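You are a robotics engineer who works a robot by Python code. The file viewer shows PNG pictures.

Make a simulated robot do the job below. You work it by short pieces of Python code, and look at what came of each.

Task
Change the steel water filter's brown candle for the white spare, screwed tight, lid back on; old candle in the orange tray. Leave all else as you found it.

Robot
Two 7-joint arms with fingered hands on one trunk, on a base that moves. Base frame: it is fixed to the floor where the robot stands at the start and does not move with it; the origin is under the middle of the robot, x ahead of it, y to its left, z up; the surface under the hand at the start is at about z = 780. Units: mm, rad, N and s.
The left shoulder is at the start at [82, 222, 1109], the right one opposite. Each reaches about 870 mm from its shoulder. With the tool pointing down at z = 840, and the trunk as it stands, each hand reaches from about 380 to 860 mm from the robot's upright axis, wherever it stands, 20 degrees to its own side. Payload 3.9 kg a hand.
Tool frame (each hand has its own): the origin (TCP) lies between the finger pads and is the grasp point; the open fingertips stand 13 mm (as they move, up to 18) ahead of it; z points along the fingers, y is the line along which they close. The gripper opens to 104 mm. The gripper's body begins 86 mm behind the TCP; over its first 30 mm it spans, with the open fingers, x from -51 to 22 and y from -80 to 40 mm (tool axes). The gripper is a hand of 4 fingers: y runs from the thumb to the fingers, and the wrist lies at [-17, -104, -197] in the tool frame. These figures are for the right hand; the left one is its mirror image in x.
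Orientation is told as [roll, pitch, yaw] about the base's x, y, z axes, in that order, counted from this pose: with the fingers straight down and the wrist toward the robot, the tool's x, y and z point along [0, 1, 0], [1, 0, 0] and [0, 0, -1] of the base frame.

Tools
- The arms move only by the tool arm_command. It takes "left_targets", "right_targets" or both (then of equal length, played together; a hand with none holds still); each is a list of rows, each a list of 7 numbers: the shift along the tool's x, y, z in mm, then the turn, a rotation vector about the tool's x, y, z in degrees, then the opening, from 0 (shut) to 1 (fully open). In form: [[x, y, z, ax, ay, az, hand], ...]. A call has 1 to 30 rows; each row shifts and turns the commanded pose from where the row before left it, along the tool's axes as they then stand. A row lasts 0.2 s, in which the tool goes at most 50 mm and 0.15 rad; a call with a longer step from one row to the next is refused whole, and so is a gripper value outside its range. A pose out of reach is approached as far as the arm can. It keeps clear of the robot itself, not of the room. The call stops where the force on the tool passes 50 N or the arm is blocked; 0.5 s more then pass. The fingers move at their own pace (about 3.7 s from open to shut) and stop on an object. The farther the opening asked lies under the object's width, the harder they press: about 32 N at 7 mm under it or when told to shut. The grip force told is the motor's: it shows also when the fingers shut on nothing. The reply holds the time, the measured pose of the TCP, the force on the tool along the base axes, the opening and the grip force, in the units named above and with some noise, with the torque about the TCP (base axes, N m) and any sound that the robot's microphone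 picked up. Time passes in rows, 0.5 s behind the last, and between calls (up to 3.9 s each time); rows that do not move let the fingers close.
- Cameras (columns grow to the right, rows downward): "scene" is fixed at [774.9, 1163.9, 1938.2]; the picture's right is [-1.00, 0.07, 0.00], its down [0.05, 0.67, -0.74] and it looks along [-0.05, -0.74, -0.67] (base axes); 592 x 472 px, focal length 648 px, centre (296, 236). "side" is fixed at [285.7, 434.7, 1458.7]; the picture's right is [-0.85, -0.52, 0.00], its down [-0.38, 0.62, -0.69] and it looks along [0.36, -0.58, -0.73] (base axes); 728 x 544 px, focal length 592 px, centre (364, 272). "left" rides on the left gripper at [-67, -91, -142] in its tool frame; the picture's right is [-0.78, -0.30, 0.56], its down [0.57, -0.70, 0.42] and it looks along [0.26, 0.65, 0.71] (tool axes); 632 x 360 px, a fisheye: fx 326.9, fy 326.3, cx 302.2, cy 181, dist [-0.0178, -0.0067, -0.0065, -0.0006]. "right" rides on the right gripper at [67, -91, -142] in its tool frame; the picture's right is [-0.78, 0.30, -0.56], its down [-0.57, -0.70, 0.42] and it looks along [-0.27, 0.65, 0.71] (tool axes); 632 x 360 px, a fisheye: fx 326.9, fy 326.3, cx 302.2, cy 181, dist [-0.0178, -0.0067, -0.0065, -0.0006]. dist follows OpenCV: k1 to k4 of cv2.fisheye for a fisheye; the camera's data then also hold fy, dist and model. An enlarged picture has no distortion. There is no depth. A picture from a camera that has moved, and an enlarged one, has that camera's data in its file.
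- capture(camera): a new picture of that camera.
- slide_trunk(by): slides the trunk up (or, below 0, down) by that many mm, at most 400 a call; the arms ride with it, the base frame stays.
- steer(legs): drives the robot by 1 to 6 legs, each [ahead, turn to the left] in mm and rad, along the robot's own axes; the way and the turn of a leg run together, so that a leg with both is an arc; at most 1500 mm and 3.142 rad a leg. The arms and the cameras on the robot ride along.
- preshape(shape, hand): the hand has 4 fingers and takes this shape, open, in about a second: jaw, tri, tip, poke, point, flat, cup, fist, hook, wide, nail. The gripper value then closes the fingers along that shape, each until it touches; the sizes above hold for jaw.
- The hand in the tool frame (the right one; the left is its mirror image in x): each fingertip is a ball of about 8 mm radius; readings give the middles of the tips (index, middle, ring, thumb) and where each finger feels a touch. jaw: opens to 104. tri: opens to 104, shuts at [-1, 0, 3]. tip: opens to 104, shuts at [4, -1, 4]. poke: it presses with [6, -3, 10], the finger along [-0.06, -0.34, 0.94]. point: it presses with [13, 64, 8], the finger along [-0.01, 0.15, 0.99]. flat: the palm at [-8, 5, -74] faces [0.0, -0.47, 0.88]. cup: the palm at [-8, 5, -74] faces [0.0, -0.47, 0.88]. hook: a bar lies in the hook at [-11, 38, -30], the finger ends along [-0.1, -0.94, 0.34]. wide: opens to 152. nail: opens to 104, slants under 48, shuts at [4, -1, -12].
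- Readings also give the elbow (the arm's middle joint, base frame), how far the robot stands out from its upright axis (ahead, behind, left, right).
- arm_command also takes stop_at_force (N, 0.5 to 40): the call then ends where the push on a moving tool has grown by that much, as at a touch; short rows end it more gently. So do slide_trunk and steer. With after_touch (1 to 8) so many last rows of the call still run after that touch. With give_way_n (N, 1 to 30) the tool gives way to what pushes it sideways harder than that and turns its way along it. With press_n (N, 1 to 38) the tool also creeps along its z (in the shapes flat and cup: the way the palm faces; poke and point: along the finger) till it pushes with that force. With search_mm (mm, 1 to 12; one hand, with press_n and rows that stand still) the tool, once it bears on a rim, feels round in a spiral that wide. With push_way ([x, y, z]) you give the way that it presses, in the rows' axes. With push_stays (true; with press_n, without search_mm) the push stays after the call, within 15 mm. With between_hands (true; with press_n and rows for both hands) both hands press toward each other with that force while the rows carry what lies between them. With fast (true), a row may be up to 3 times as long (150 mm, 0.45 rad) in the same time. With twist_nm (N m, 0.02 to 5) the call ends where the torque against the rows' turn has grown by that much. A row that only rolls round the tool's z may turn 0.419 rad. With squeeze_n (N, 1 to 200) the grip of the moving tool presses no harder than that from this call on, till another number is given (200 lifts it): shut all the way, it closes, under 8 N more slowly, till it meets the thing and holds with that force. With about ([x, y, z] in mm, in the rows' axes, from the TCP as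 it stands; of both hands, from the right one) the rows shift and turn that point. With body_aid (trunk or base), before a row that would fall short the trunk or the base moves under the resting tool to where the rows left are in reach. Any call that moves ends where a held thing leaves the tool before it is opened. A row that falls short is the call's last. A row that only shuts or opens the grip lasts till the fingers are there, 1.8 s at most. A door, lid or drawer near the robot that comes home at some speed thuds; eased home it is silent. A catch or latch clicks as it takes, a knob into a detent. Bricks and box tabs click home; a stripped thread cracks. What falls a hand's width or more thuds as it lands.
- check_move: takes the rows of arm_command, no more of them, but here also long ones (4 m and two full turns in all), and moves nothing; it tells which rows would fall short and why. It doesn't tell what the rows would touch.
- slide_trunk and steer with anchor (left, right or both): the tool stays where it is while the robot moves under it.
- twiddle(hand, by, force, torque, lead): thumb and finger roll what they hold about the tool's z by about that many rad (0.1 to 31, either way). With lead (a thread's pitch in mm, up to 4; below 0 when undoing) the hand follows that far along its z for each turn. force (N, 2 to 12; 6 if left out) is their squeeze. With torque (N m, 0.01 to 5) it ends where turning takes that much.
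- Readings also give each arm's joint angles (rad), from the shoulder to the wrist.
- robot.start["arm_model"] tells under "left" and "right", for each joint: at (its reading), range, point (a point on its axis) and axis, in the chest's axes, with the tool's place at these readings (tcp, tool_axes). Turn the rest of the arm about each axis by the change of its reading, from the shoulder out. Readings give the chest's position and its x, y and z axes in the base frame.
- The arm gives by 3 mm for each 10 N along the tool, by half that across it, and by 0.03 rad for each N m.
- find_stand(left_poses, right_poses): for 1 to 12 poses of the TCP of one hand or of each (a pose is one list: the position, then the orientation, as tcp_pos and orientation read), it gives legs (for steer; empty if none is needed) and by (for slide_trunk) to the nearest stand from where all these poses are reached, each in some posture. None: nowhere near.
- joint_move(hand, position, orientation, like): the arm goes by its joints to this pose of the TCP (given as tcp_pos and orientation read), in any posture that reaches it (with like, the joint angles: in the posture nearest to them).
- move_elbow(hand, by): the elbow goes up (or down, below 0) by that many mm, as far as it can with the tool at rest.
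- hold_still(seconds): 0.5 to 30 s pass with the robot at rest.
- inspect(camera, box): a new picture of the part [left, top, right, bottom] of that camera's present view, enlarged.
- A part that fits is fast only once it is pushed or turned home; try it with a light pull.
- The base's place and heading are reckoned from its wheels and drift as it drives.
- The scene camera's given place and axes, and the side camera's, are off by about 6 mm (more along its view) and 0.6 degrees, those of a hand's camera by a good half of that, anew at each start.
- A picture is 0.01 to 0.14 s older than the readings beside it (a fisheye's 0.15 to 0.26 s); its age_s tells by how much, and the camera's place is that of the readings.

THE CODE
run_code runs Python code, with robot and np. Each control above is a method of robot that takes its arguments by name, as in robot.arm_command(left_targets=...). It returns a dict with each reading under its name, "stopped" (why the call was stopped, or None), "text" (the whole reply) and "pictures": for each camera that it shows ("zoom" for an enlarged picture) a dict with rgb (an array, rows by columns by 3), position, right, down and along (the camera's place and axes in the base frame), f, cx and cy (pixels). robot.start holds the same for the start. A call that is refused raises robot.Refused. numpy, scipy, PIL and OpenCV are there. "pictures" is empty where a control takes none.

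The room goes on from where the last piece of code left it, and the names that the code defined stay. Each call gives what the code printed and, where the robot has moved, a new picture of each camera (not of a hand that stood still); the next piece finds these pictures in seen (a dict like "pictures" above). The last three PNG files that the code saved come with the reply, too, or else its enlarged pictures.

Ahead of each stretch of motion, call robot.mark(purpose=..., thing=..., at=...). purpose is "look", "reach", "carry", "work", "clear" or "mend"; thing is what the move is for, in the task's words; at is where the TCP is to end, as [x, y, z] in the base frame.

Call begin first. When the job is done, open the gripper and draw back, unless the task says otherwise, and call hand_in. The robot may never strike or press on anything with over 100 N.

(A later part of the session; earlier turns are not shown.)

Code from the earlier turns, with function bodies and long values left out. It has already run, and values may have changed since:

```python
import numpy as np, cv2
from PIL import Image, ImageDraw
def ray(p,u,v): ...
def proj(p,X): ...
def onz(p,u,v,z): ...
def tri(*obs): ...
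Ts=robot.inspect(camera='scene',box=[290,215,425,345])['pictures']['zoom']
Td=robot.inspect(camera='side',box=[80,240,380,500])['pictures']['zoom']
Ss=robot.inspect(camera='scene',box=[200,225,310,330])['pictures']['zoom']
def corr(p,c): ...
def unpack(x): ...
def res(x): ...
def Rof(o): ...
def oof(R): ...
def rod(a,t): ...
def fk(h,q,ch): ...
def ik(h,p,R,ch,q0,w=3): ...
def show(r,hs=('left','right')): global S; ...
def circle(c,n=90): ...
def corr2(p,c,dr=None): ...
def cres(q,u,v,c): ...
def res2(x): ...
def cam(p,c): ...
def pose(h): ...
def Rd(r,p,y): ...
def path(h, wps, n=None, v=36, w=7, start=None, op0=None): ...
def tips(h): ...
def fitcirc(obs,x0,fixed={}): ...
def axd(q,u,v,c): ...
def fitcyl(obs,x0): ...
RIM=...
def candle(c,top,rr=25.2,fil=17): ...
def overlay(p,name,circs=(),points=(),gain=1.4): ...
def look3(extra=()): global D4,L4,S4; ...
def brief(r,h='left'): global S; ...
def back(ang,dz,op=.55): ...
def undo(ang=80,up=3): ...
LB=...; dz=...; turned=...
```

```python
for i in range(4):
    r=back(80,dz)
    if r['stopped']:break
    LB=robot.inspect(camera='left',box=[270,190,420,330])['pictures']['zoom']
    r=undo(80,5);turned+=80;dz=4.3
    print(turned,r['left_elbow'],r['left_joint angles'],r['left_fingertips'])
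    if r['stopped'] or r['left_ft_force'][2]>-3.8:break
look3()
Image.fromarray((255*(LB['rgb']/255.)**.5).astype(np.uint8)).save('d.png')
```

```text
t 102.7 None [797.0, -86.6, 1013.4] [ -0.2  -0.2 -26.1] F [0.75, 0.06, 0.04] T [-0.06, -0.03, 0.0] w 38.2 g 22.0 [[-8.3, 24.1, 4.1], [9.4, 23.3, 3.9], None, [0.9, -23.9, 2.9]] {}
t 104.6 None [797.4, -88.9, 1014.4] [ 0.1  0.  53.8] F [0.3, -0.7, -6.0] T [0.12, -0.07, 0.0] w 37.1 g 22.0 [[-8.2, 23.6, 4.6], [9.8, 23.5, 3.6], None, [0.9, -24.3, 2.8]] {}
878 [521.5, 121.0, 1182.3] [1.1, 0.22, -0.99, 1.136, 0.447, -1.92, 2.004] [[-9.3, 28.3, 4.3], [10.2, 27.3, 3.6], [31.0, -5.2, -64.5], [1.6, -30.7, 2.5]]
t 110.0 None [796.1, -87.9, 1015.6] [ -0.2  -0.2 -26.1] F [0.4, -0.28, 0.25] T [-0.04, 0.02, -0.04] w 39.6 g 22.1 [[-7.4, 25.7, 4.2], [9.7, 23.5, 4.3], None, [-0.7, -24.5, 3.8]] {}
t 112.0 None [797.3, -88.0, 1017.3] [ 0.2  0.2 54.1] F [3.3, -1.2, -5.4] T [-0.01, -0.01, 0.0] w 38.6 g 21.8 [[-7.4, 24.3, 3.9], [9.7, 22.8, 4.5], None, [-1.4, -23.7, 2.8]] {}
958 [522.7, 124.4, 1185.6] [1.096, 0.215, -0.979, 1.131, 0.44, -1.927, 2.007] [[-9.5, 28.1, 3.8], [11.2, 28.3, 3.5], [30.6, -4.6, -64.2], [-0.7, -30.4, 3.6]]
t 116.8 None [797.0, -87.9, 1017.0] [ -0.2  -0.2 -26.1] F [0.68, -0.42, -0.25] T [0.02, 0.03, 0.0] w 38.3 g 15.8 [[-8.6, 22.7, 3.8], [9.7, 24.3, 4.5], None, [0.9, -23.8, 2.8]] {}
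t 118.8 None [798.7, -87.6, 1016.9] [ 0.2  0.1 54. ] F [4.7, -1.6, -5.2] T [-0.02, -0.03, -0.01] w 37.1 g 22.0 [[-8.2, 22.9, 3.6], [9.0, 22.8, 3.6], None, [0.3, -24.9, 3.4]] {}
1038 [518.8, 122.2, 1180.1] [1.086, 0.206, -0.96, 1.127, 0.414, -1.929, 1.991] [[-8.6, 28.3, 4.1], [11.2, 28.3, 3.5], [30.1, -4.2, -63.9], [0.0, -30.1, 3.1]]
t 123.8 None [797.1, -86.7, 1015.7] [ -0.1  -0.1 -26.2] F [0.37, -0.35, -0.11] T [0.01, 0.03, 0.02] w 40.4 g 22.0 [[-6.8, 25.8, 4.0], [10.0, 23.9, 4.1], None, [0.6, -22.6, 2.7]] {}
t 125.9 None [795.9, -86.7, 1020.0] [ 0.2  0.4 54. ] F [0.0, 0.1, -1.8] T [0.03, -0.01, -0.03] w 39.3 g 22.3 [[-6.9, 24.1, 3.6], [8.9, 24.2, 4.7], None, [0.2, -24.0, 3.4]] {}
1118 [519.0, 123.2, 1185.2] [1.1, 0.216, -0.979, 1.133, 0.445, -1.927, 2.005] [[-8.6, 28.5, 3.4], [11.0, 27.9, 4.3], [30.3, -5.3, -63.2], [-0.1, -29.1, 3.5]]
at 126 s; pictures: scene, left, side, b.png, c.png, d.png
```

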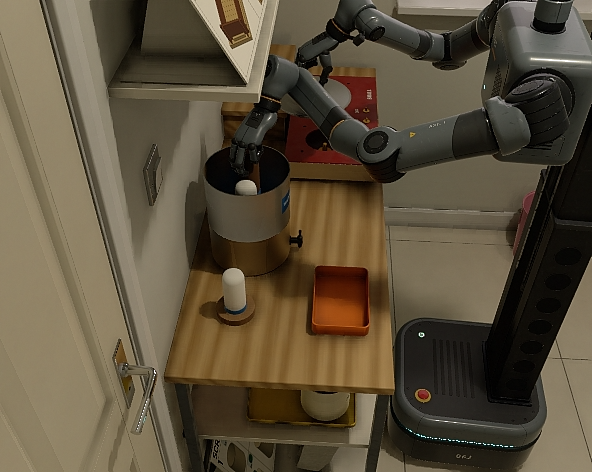

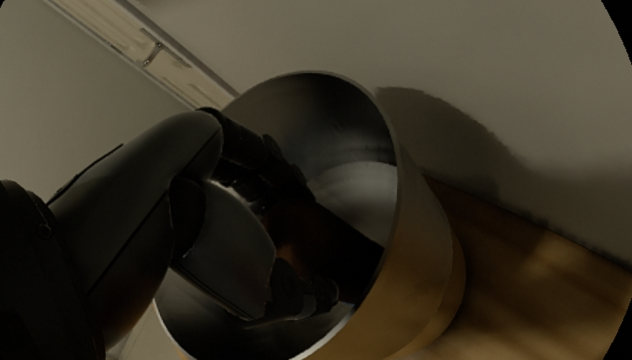

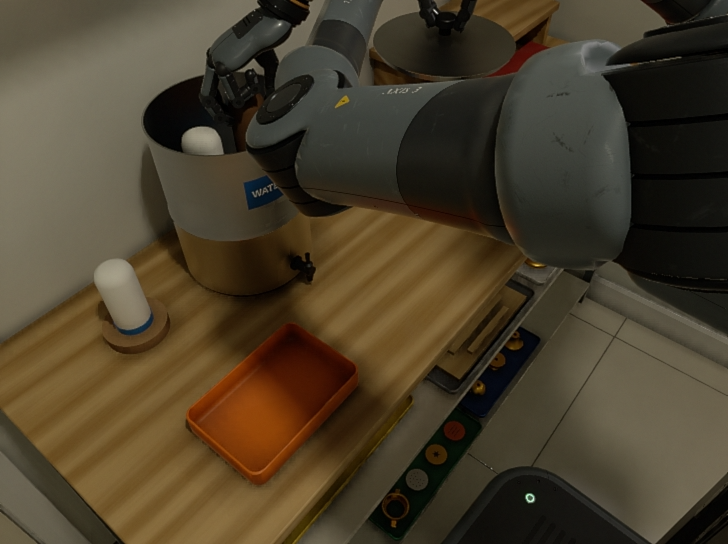

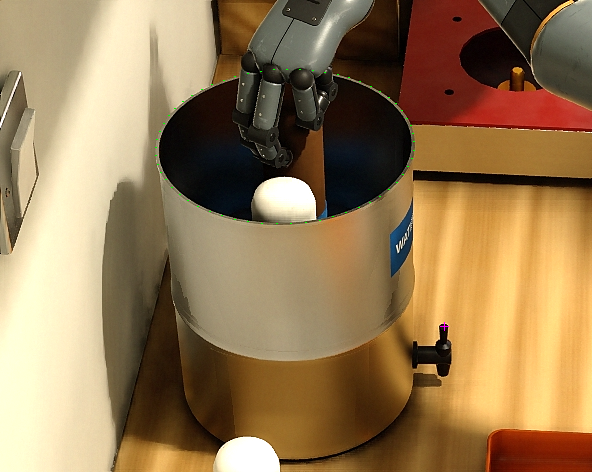

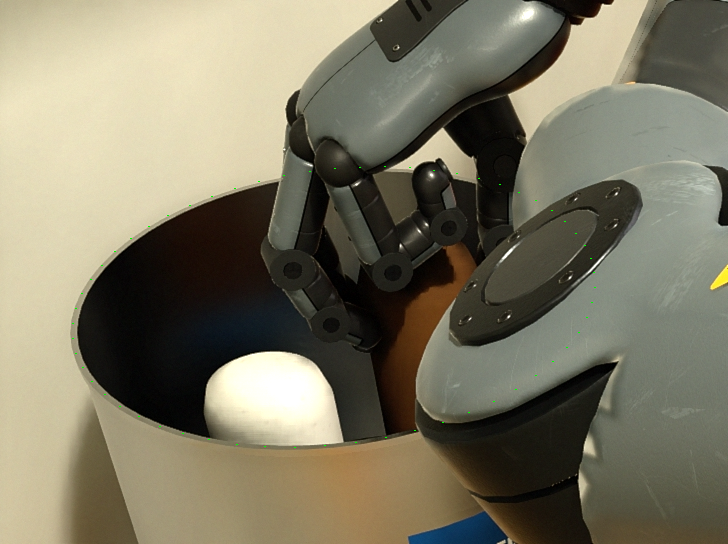

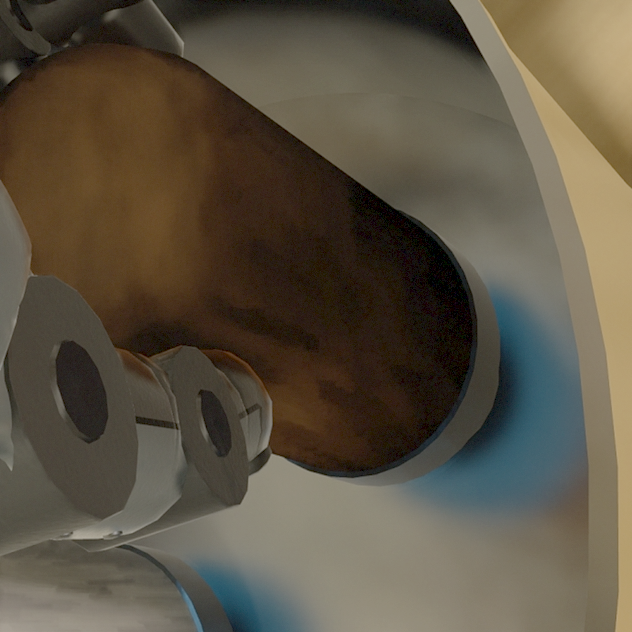

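```python
robot.mark(purpose='carry',thing="brown candle",at=[594,175,846])
rows=path('left',[([797,-87.5,1045],Rd(0,0,54),0),([792,-84,1100],Rd(0,0,25),0),([765,-68,1165],Rd(0,0,-8),0)],v=18,w=6)
c=robot.check_move(left_targets=rows);print(len(rows),c['text'])
if 'every row is in reach' in c['text']:
    r=show(robot.arm_command(left_targets=rows),['left'])
    S5=robot.inspect(camera='scene',box=[200,90,320,210])['pictures']['zoom']
    D5=robot.inspect(camera='side',box=[130,0,350,185])['pictures']['zoom']
    L5=robot.inspect(camera='left',box=[250,170,440,360])['pictures']['zoom']
    R5=robot.capture(camera='right')['pictures']['right']
    def gam(p,n,g=.6):Image.fromarray((255*(p['rgb']/255.)**g).astype(np.uint8)).save(n)
    gam(S5,'a.png');gam(L5,'b.png');gam(R5,'c.png')
```

```text
14 every row is in reach
left fingertips at the last pose, as now bent (base frame): [[793.0, -82.0, 1162.0], [795.0, -62.0, 1162.0], [764.0, -39.0, 1230.0], [737.0, -65.0, 1163.0]]
t 129.1 stopped None
left [764.8, -69.3, 1164.7] [ 0.3 -0.5 -8.3] F [1.2, -0.8, -1.9] T [-0.02, 0.0, -0.02] w 38.8 g 22.3 q [1.051, 0.686, -0.799, 1.862, 0.689, -1.67, 1.122]
   left_touch [[-7.7, 23.8, 4.4], [8.8, 23.8, 3.7], None, [-1.2, -23.6, 2.8]]
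   right_touch [[5.9, 15.2, 5.5], [-9.0, 13.7, 4.3], None, [-0.3, -15.3, 3.1]]
   left joints allow a turn about the tool's z of [2.443, -2.094]
at 129 s; pictures: scene, left, side, a.png, b.png, c.png
```

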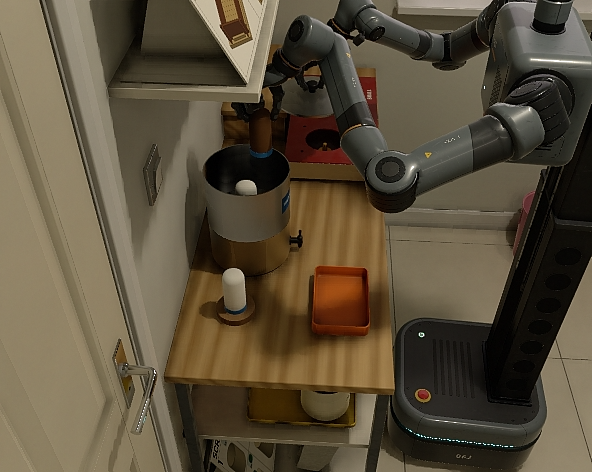

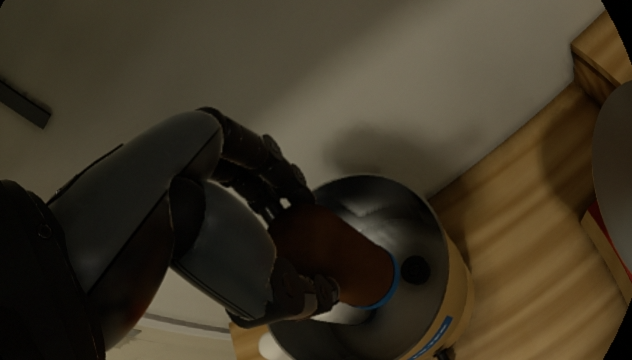

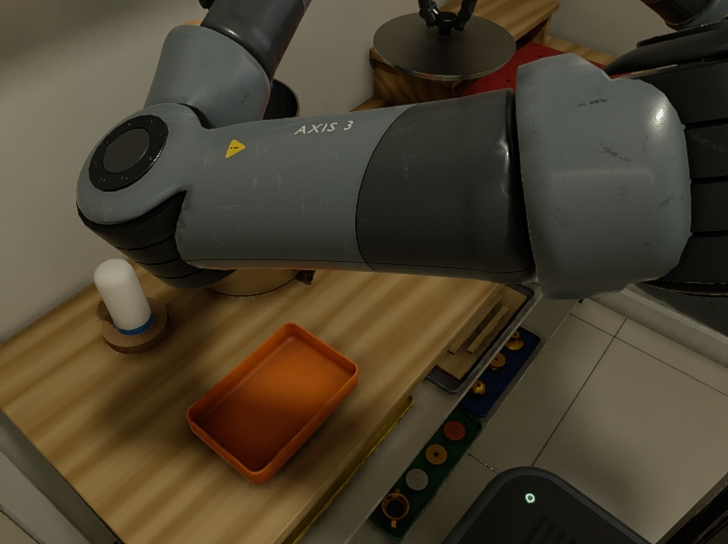

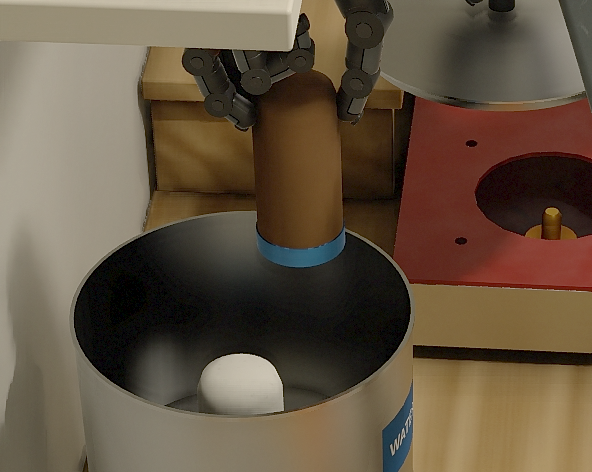

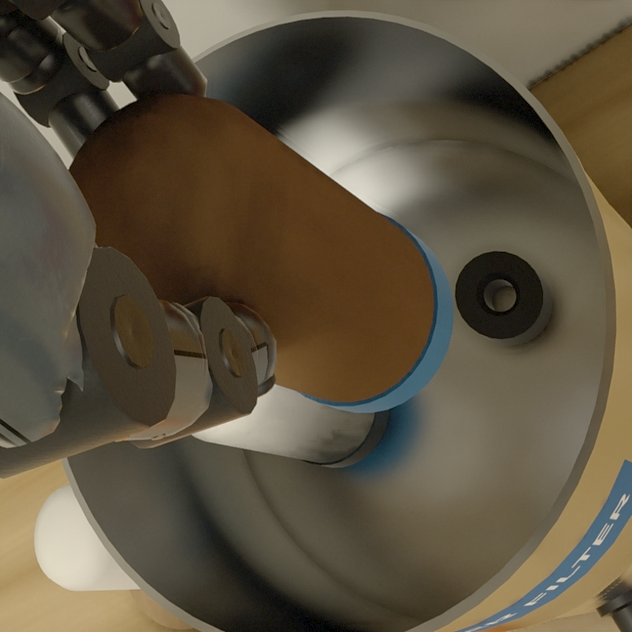

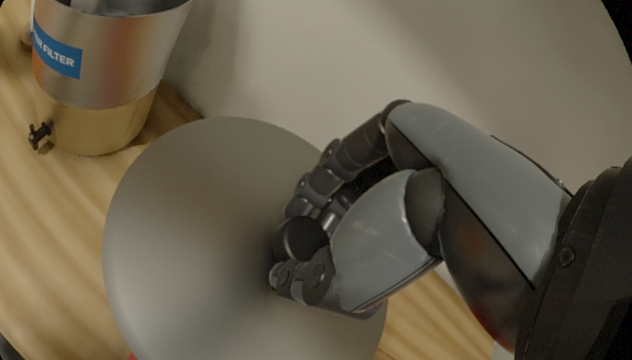

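```python
q=cam(L5,'left')
print('socket',fitcirc([(q,[(456,293),(497,251),(543,297),(502,340)])],[797,-87,922,18],{2:922}),'hole',fitcirc([(q,[(481,295),(499,277),(518,296),(500,314)])],[797,-87,922,8],{2:922}))
print('rim',fitcirc([(q,[(335,11),(616,335),(65,465),(525,87),(520,585)])],RIM,{2:1041.5}))
def toolcam(p,h='left'):
    t,R=pose(h);q=dict(p);q['position']=R.T@(np.array(p['position'])-t)
    for k in('right','down','along'):q[k]=R.T@np.array(p[k])
    return q
qt=toolcam(q);qs=toolcam(cam(S5,'scene'))
print('collar bottom in tool',fitcirc([(qt,[(453,312),(365,413),(428,378)]),(qs,[(300,267),(258,243),(345,240)])],[0,0,84,26]))
print('cyl in tool',fitcyl([(qt,[(280,136),(375,207),(290,388)]),(qs,[(253,150),(341,150),(257,220),(342,220)])],[0,0,25]))
print('tray',[onz(cam(Ts,'scene'),u,v,784) for u,v in((156,222),(317,229))])
RT=Rd(-65,0,-7.7)
rows=path('left',[([665,10,1160],Rd(-8,0,-8),0),([604,150,1000],Rd(-48,0,-8),0),([594,176,872],RT,0)],v=30,w=6)
c=robot.check_move(left_targets=rows+[list(RT.T@[0,0,-35])+[0,0,0,0]]);print(len(rows),c['text'])
ch=(*S['chest position'],-0.191)
qq,e=ik('left',np.array([594,176,846]),RT,ch,np.array(S['left_joint angles']));print(qq,e,fk('left',qq,ch)[2])
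gam(S5,'a.png',.35)
```

```text
socket (array([797.66, -86.7 , 922.  ,  17.88]), array([-0.2,  0.2, -0.2,  0.2,  0. ])) hole (array([797.18, -86.81, 922.  ,   7.51]), array([-0.,  0., -0.,  0.,  0.]))
rim (array([ 800.39,  -43.54, 1041.5 ,  101.97]), array([ 0.7, -1.1, -0.5, -0.3,  1.2,  0. ]))
collar bottom in tool (array([ 0.68, -2.03, 93.24, 25.01]), array([ 0.3, -0.6, -1.2,  0.5, -0.2,  1.3]))
cyl in tool (array([-1.19, -1.44, 24.9 ]), array([ 0.1, -0.2, -0.1,  0.4,  0. , -0.3,  0.1]))
tray [array([633.74,  63.79, 784.  ]), array([525.2 ,  77.69, 784.  ])]
18 every row is in reach
left fingertips at the last pose, as now bent (base frame): [[620.0, 164.0, 845.0], [621.0, 172.0, 827.0], [598.0, 246.0, 838.0], [564.0, 176.0, 838.0]]
[ 0.09  1.31 -1.18  1.65  0.65  0.66  1.46] 0.13365904171968465 [[ 234.67  123.46 1298.2 ]
 [ 249.69  191.34 1298.26]
 [ 269.57  272.86 1276.29]
 [ 327.61  453.43 1199.48]
 [ 375.87  436.91 1098.48]
 [ 515.35  373.47  913.99]
 [ 542.83  329.54  895.35]]
at 129 s; pictures: scene, side, a.png
```

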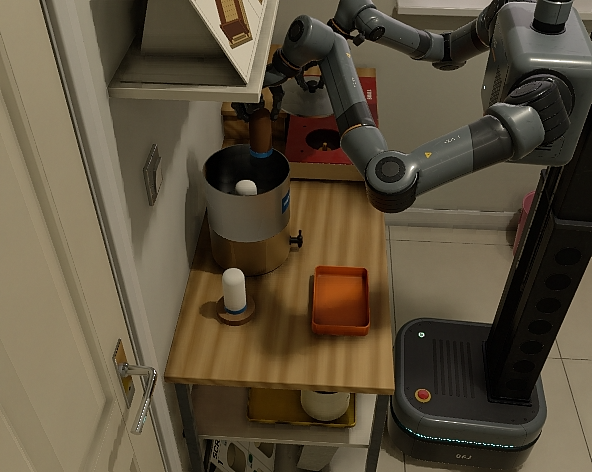

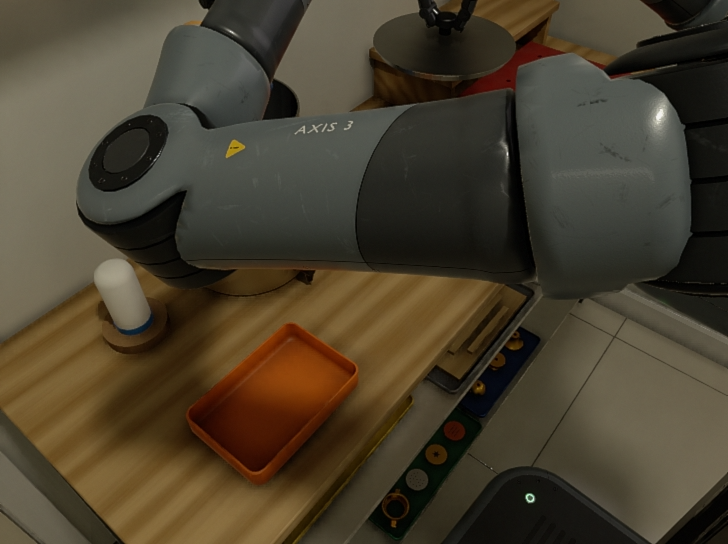

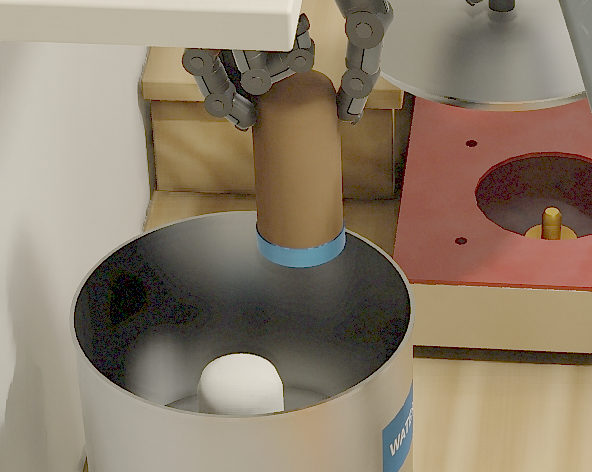

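```python
r=show(robot.arm_command(left_targets=rows),['left'])
def lookt():
    global S6,D6,L6
    S6=robot.inspect(camera='scene',box=[280,235,425,355])['pictures']['zoom']
    D6=robot.inspect(camera='side',box=[150,290,420,500])['pictures']['zoom']
    L6=robot.inspect(camera='left',box=[220,100,480,360])['pictures']['zoom']
    gam(S6,'a.png');gam(D6,'b.png');gam(L6,'c.png')
lookt()
```

```text
t 133.4 stopped None
left [589.4, 173.5, 872.7] [-65.2   0.2  -7.5] F [0.2, 0.3, -2.4] T [0.06, 0.0, 0.0] w 38.8 g 21.9 q [-0.356, 0.236, 0.344, 1.812, 1.55, -1.206, -0.145]
   left_touch [[-7.8, 24.0, 3.9], [9.8, 24.4, 4.3], None, [-0.9, -23.8, 3.3]]
   right_touch [[6.2, 14.5, 5.2], [-8.7, 13.6, 4.2], None, [-0.4, -15.0, 3.3]]
   left joints allow a turn about the tool's z of [1.745, -3.491]
at 133 s; pictures: scene, left, side, a.png, b.png, c.png
```

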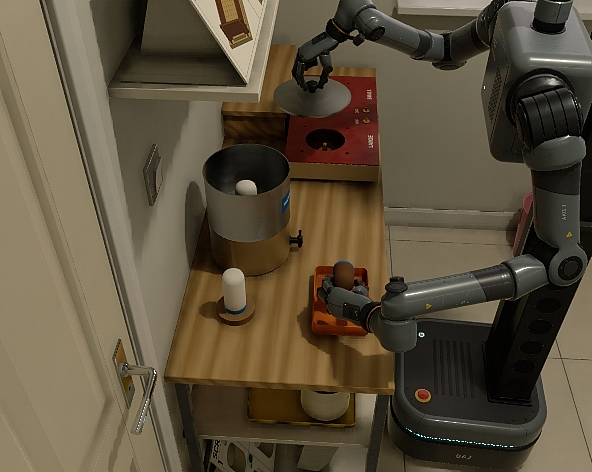

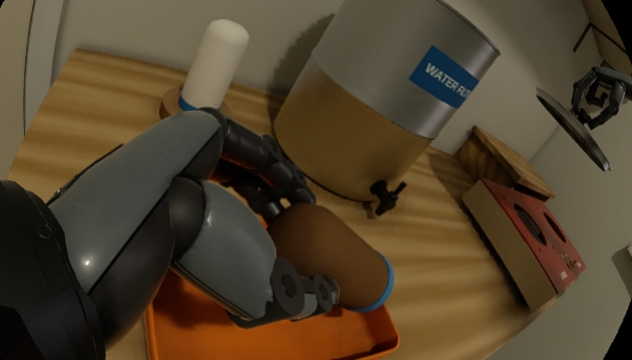

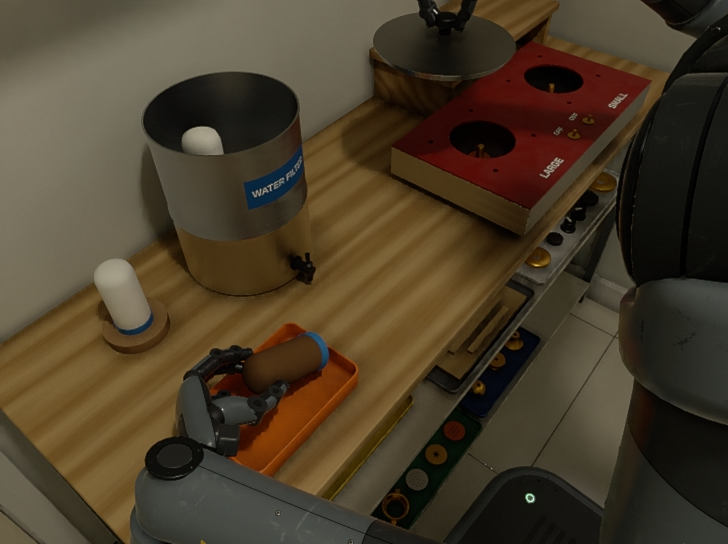

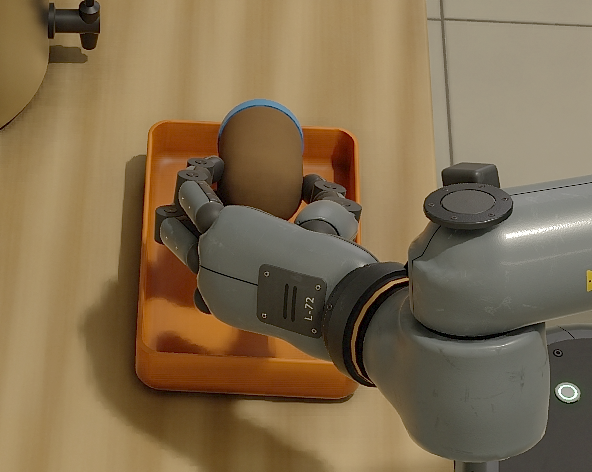

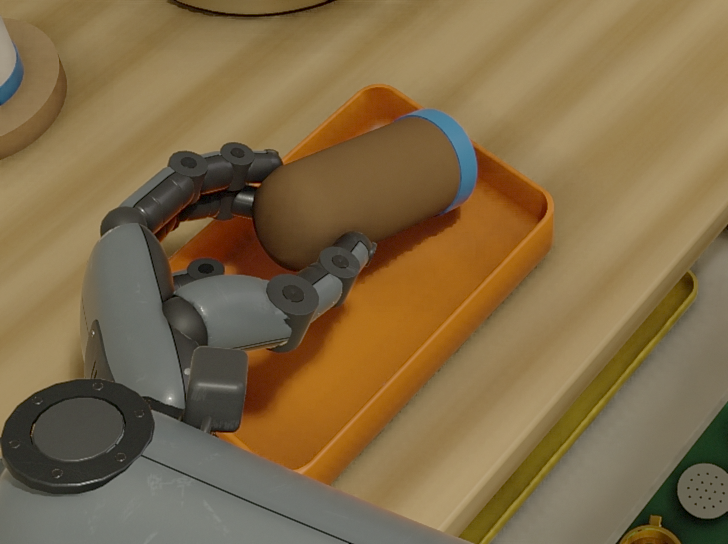

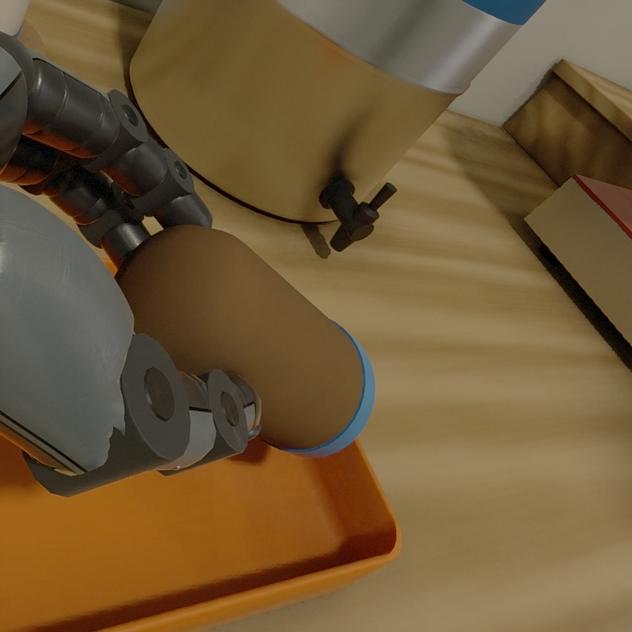

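```python
p,R=pose('left')
rows=[list(R.T@d)+[0,0,0,0] for d in([.5,3,-4],[.3,1.5,-5],[0,0,-5],[0,0,-5],[0,0,-4],[0,0,-3],[0,0,-2.5],[0,0,-2.5],[0,0,-2.5])]
r=show(robot.arm_command(left_targets=rows,stop_at_force=2.5),['left'])
lookt()
SPL=robot.inspect(camera='left',box=[140,0,280,140])['pictures']['zoom'];gam(SPL,'d.png',.8)
```

```text
t 135.7 stopped stopped in row 9 (left hand): the force on the tool changed by as much as was asked; the commanded pose now lies on the row's line, as far along as the tool got
left [592.2, 180.3, 845.3] [-65.3   0.2  -7.5] F [-0.1, -0.2, -0.7] T [-0.04, 0.01, -0.01] w 38.4 g 22.1 q [-0.318, 0.237, 0.349, 1.698, 1.569, -1.211, -0.225]
   left_touch [[-8.3, 23.4, 4.1], [9.6, 24.9, 4.1], None, [0.0, -23.4, 2.5]]
   right_touch [[5.7, 15.5, 5.0], [-8.7, 14.3, 4.0], None, [0.3, -15.5, 4.3]]
   left joints allow a turn about the tool's z of [1.396, -3.491]
   stopped in row 9 (left hand) the force on the tool changed by as much as was asked; the commanded pose now lies on the row's line, as far along as the tool got
at 136 s; pictures: scene, left, side, b.png, c.png, d.png
```

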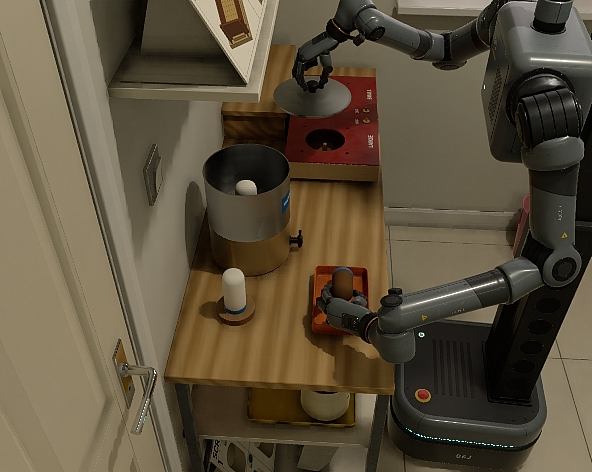

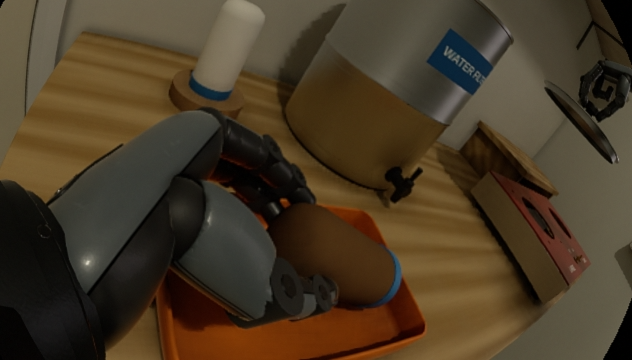

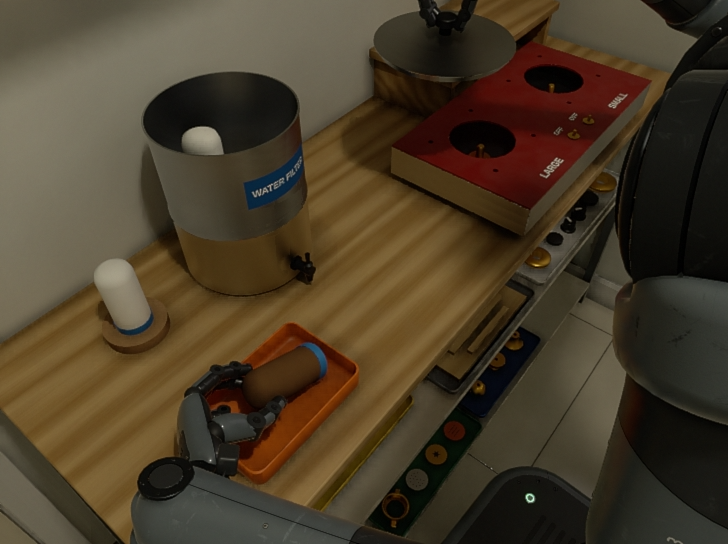

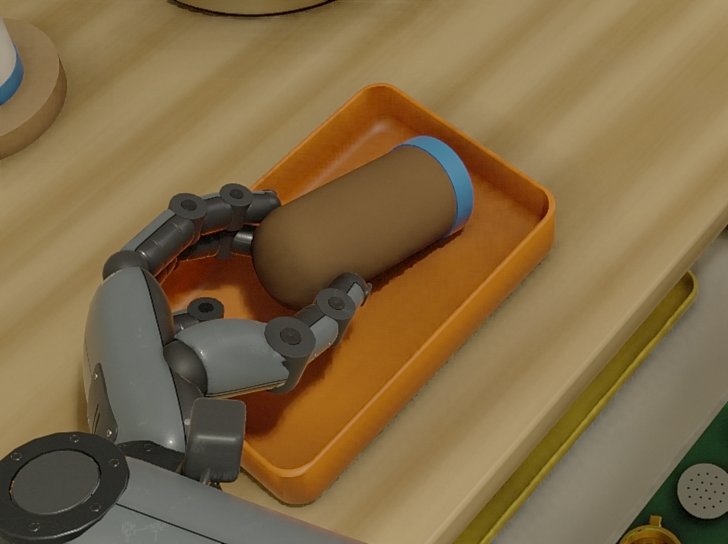

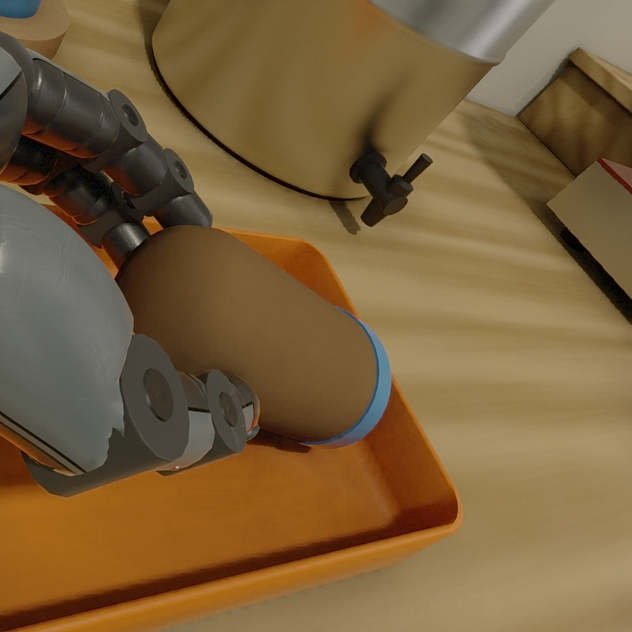

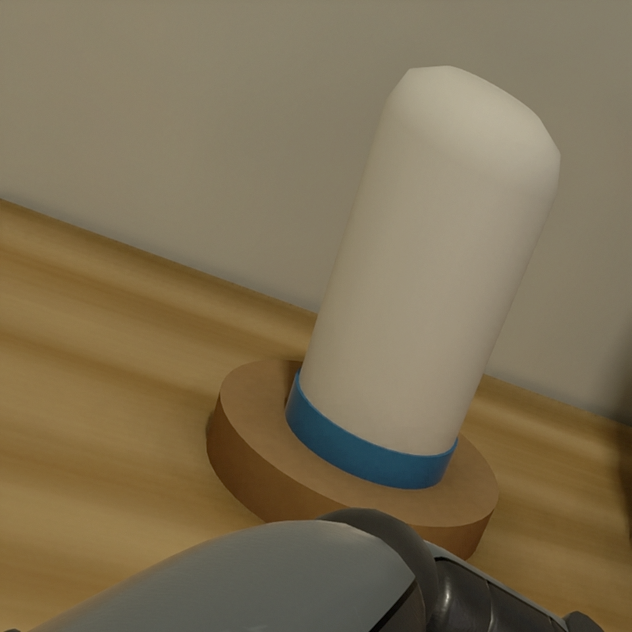

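```python
robot.mark(purpose='clear',thing="brown candle",at=[600,205,895])
rows=[[0,0,0,0,0,0,o] for o in(.44,.48,.52,.57)]
rows+=path('left',[([595,196,862],RT,.6),([600,205,895],Rd(-60,0,-8),.6)],n=5)
r=show(robot.arm_command(left_targets=rows),['left'])
lookt()
```

```text
t 138.6 stopped None
left [601.9, 204.5, 893.6] [-59.7   0.3  -7.9] F [-0.4, 0.1, -0.4] T [0.0, 0.0, -0.01] w 62.1 g 0.0 q [-0.356, 0.312, 0.375, 1.869, 1.511, -1.22, -0.084]
   right_touch [[5.9, 14.5, 4.9], [-9.4, 14.0, 4.5], None, [0.6, -15.7, 3.9]]
   left joints allow a turn about the tool's z of [2.618, -3.142]
at 139 s; pictures: scene, left, side, a.png, b.png, c.png
```

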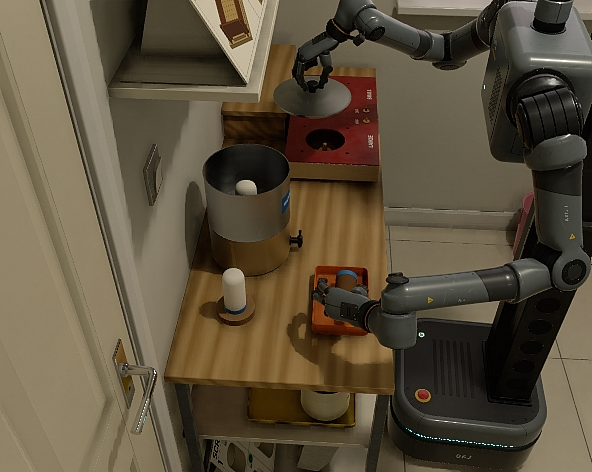

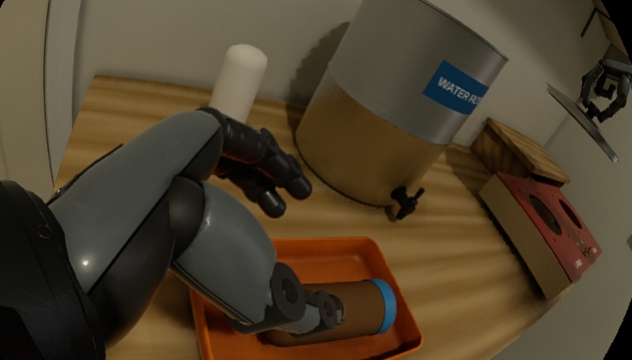

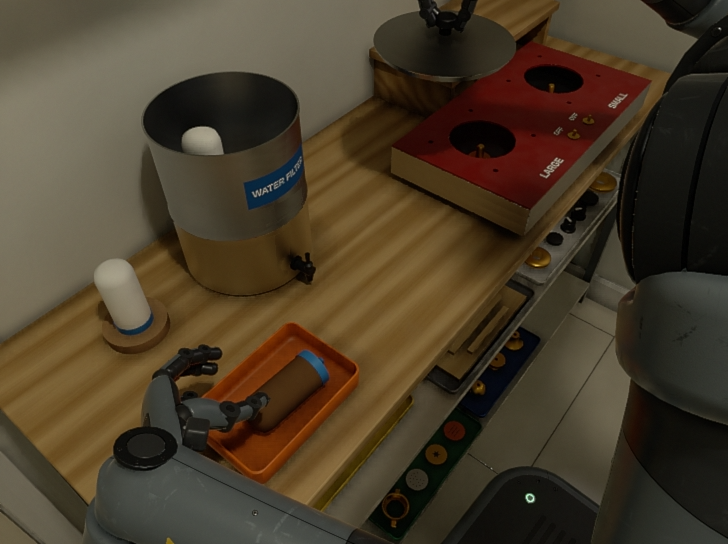

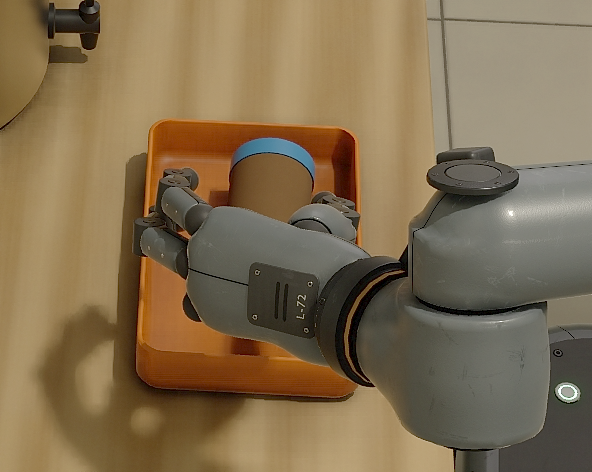

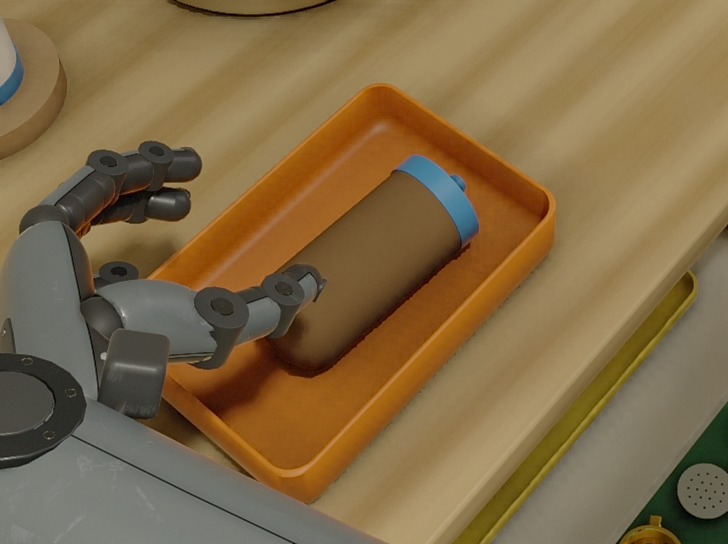

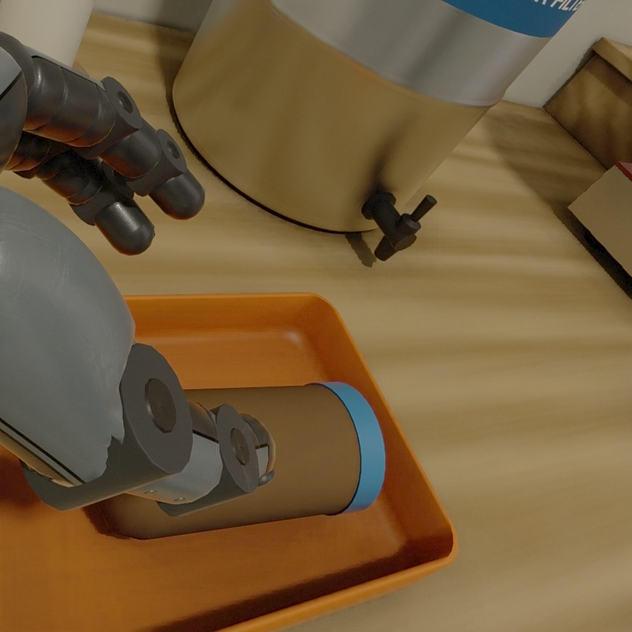

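```python
SP,e=fitcyl([(cam(SPL,'left'),[(380,130),(303,365),(548,212),(460,432)]),(cam(Ss,'scene'),[(149,260),(158,350),(251,260),(256,335)]),(cam(Td,'side'),[(90,110),(124,178),(170,85),(197,147)])],[838,162,25]);print(SP,e)
SPc=np.array([838.5,162.])
robot.mark(purpose='reach',thing="white spare",at=[838.5,162,887])
rows=path('left',[([690,190,975],Rd(-30,0,-14),.6),([810,166,975],Rd(-3,0,-20),.6),([*SPc,940],Rd(0,0,-20),.6)],v=30,w=6)
c=robot.check_move(left_targets=rows);print(len(rows),c['text'])
if 'every row is in reach' in c['text']:
    r=show(robot.arm_command(left_targets=rows),['left'])
    L7=robot.inspect(camera='left',box=[250,160,450,360])['pictures']['zoom']
    S7=robot.inspect(camera='scene',box=[180,220,310,330])['pictures']['zoom']
    D7=robot.inspect(camera='side',box=[40,190,260,360])['pictures']['zoom']
    for p,c,n in((L7,'left','a.png'),(S7,'scene','b.png'),(D7,'side','c.png')): overlay(cam(p,c),n,candle(SPc,910)+[(*SPc,800.5,26)],tips('left'),1.3)
```

```text
[838.62 164.08  24.84] [-0.2  0.7 -0.9 -0.2  0.3  0.4  0.4  0.3 -0.7 -0.5 -0.   0.4]
14 every row is in reach
left fingertips at the last pose, as now bent (base frame): [[871.0, 138.0, 939.0], [878.0, 158.0, 939.0], [841.0, 192.0, 997.0], [800.0, 175.0, 940.0]]
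t 141.8 stopped None
left [838.5, 162.0, 940.8] [ -0.3  -0.2 -20.2] F [0.0, -0.2, 0.0] T [-0.03, 0.03, 0.04] w 62.1 g 0.0 q [0.386, 0.618, -0.272, 1.559, 0.592, -1.117, 0.188]
   right_touch [[6.2, 14.9, 5.4], [-9.1, 14.5, 4.4], None, [0.0, -15.3, 3.2]]
   left joints allow a turn about the tool's z of [1.396, -2.269]
at 142 s; pictures: scene, left, side, a.png, b.png, c.png
```

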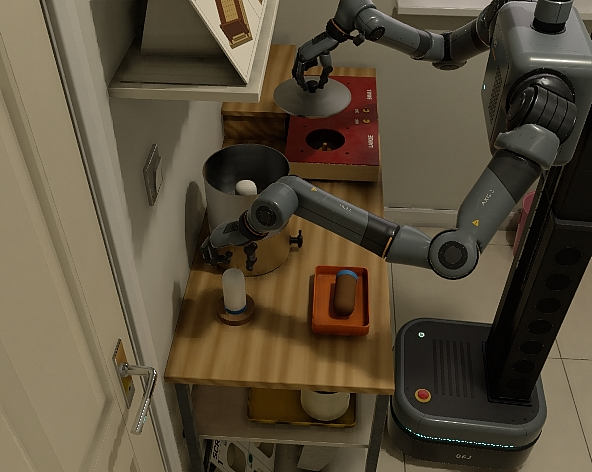

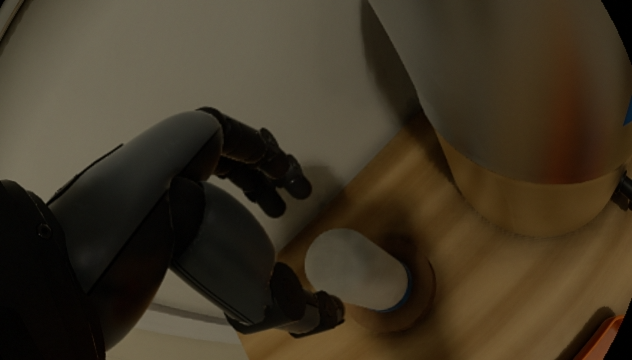

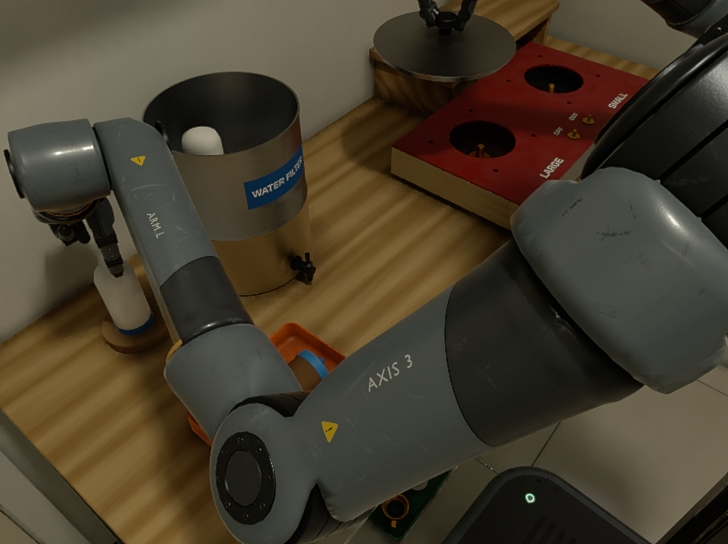

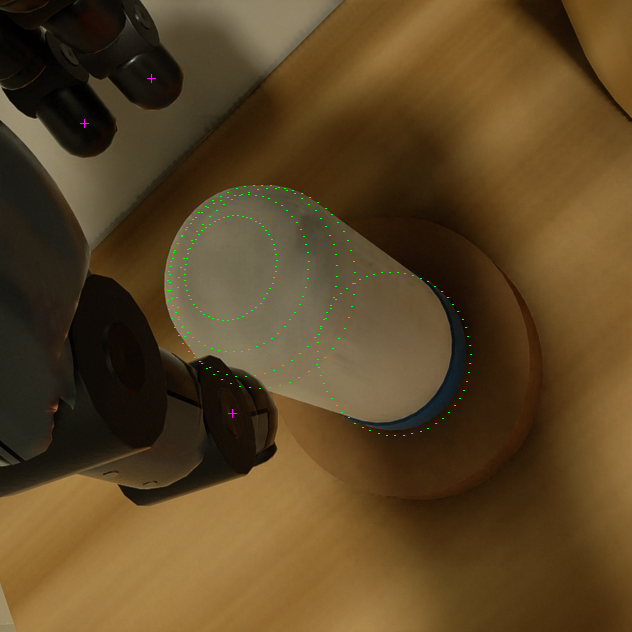

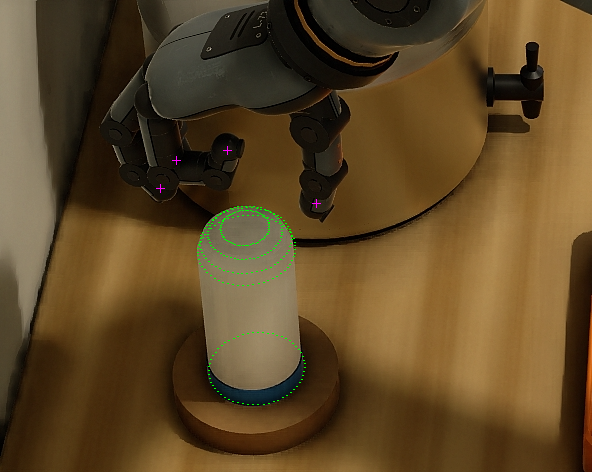

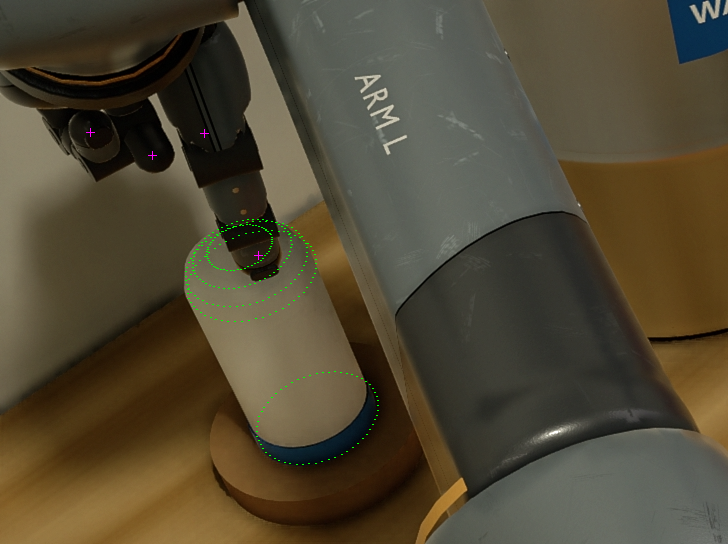

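```python
rows=path('left',[([838.8,162.6,886.5],Rd(0,0,-20),.58)],n=5)+[[0,0,0,0,0,0,.56]]+[[0,0,0,0,0,0,0]]*3
r=show(robot.arm_command(left_targets=rows,squeeze_n=22),['left']);print(r['left_fingertips'])
L8=robot.inspect(camera='left',box=[250,170,440,360])['pictures']['zoom']
S8=robot.inspect(camera='scene',box=[180,220,310,330])['pictures']['zoom']
gam(L8,'a.png');gam(S8,'b.png')
```

```text
t 145.0 stopped None
left [836.1, 161.9, 887.8] [  0.1  -0.1 -20.2] F [0.1, 0.1, 0.8] T [-0.01, -0.01, 0.0] w 39.0 g 22.0 q [0.363, 0.574, -0.314, 1.454, 0.55, -0.998, 0.166]
   left_mean force [0.41, 0.17, -0.15]
   left_touch [[-7.0, 23.4, 3.8], [8.8, 23.8, 3.8], None, [0.4, -23.9, 3.0]]
   right_mean force [0.03, -0.05, -2.45]
   right_touch [[5.7, 15.3, 5.8], [-9.7, 14.3, 4.1], None, [-0.1, -15.1, 3.8]]
   left joints allow a turn about the tool's z of [1.222, -2.094]
[[-8.5, 27.8, 3.9], [10.7, 29.1, 4.4], [29.6, -7.0, -59.5], [-0.2, -29.4, 2.6]]
at 145 s; pictures: scene, left, side, a.png, b.png
```

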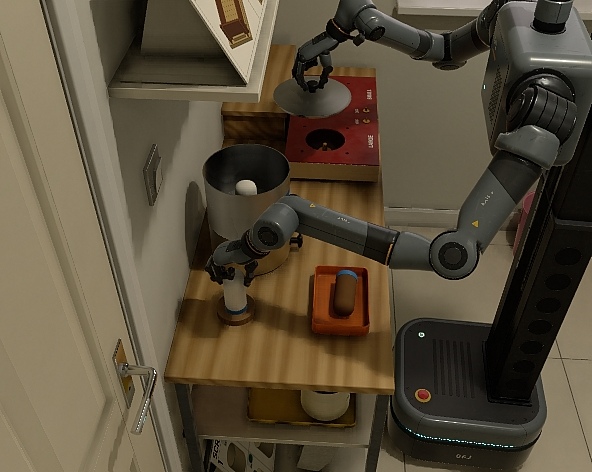

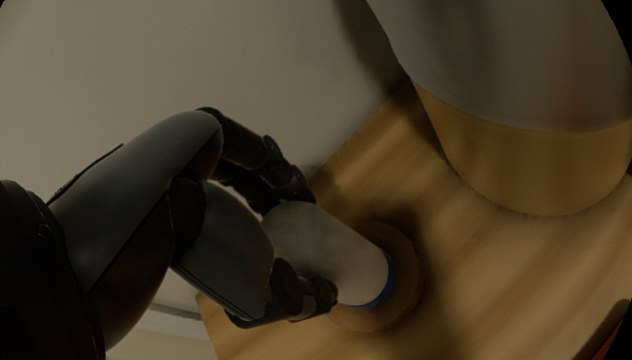

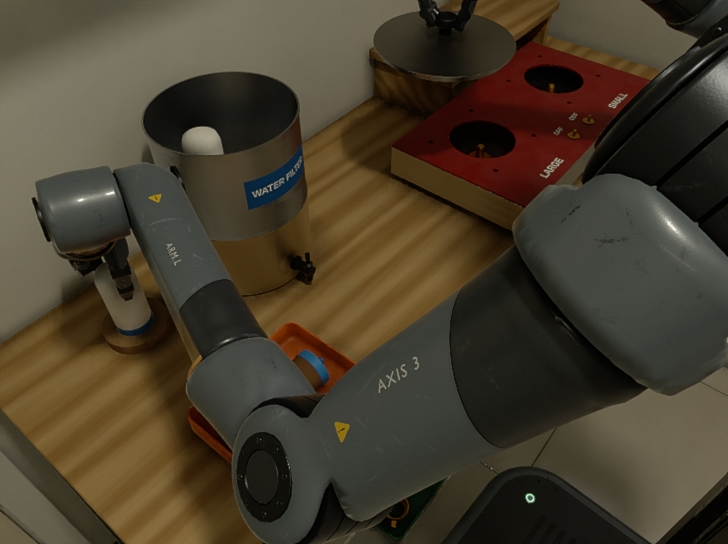

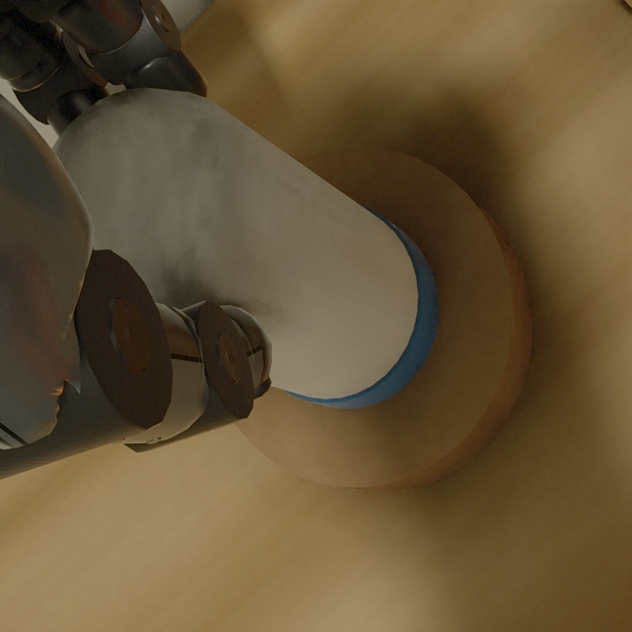

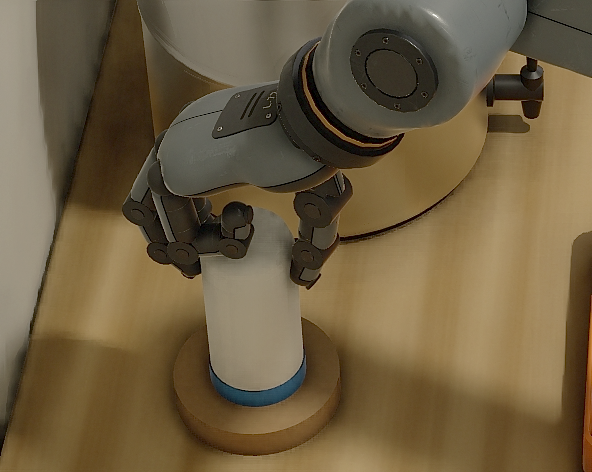

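```python
NEW_REF=L8
C=np.array([797.2,-87.4])
robot.mark(purpose='carry',thing="white spare",at=[797.2,-87.4,1018])
r=brief(robot.arm_command(left_targets=[[0,0,-d,0,0,0,0] for d in(3,7,12,16,16)]))
if r['stopped'] is None and r['left_ft_force'][2]>-2.7:
    rows=path('left',[([805,145,1120],Rd(0,0,-18),0),([778,72,1168],Rd(0,0,-8),0),([778,-52,1166],Rd(0,0,10),0),([795,-85,1115],Rd(0,0,32),0),([*C,1040],Rd(0,0,54),0)],v=27,w=6)
    c=robot.check_move(left_targets=rows);print(len(rows),c['text'])
S8=robot.inspect(camera='scene',box=[180,220,310,330])['pictures']['zoom']
L8=robot.inspect(camera='left',box=[250,170,440,360])['pictures']['zoom']
gam(L8,'a.png');gam(S8,'b.png')
```

```text
t 146.5 None [836.0, 162.9, 941.6] [  0.1  -0.1 -20.2] F [0.5, -0.3, -2.4] T [0.01, 0.01, 0.02] w 38.6 g 22.5 [[-7.3, 23.9, 4.1], [9.6, 23.4, 3.8], None, [0.2, -23.9, 2.9]] {}
25 every row is in reach
left fingertips at the last pose, as now bent (base frame): [[824.0, -71.0, 1036.0], [808.0, -59.0, 1036.0], [773.0, -75.0, 1104.0], [783.0, -112.0, 1037.0]]
at 147 s; pictures: scene, left, side, a.png, b.png
```

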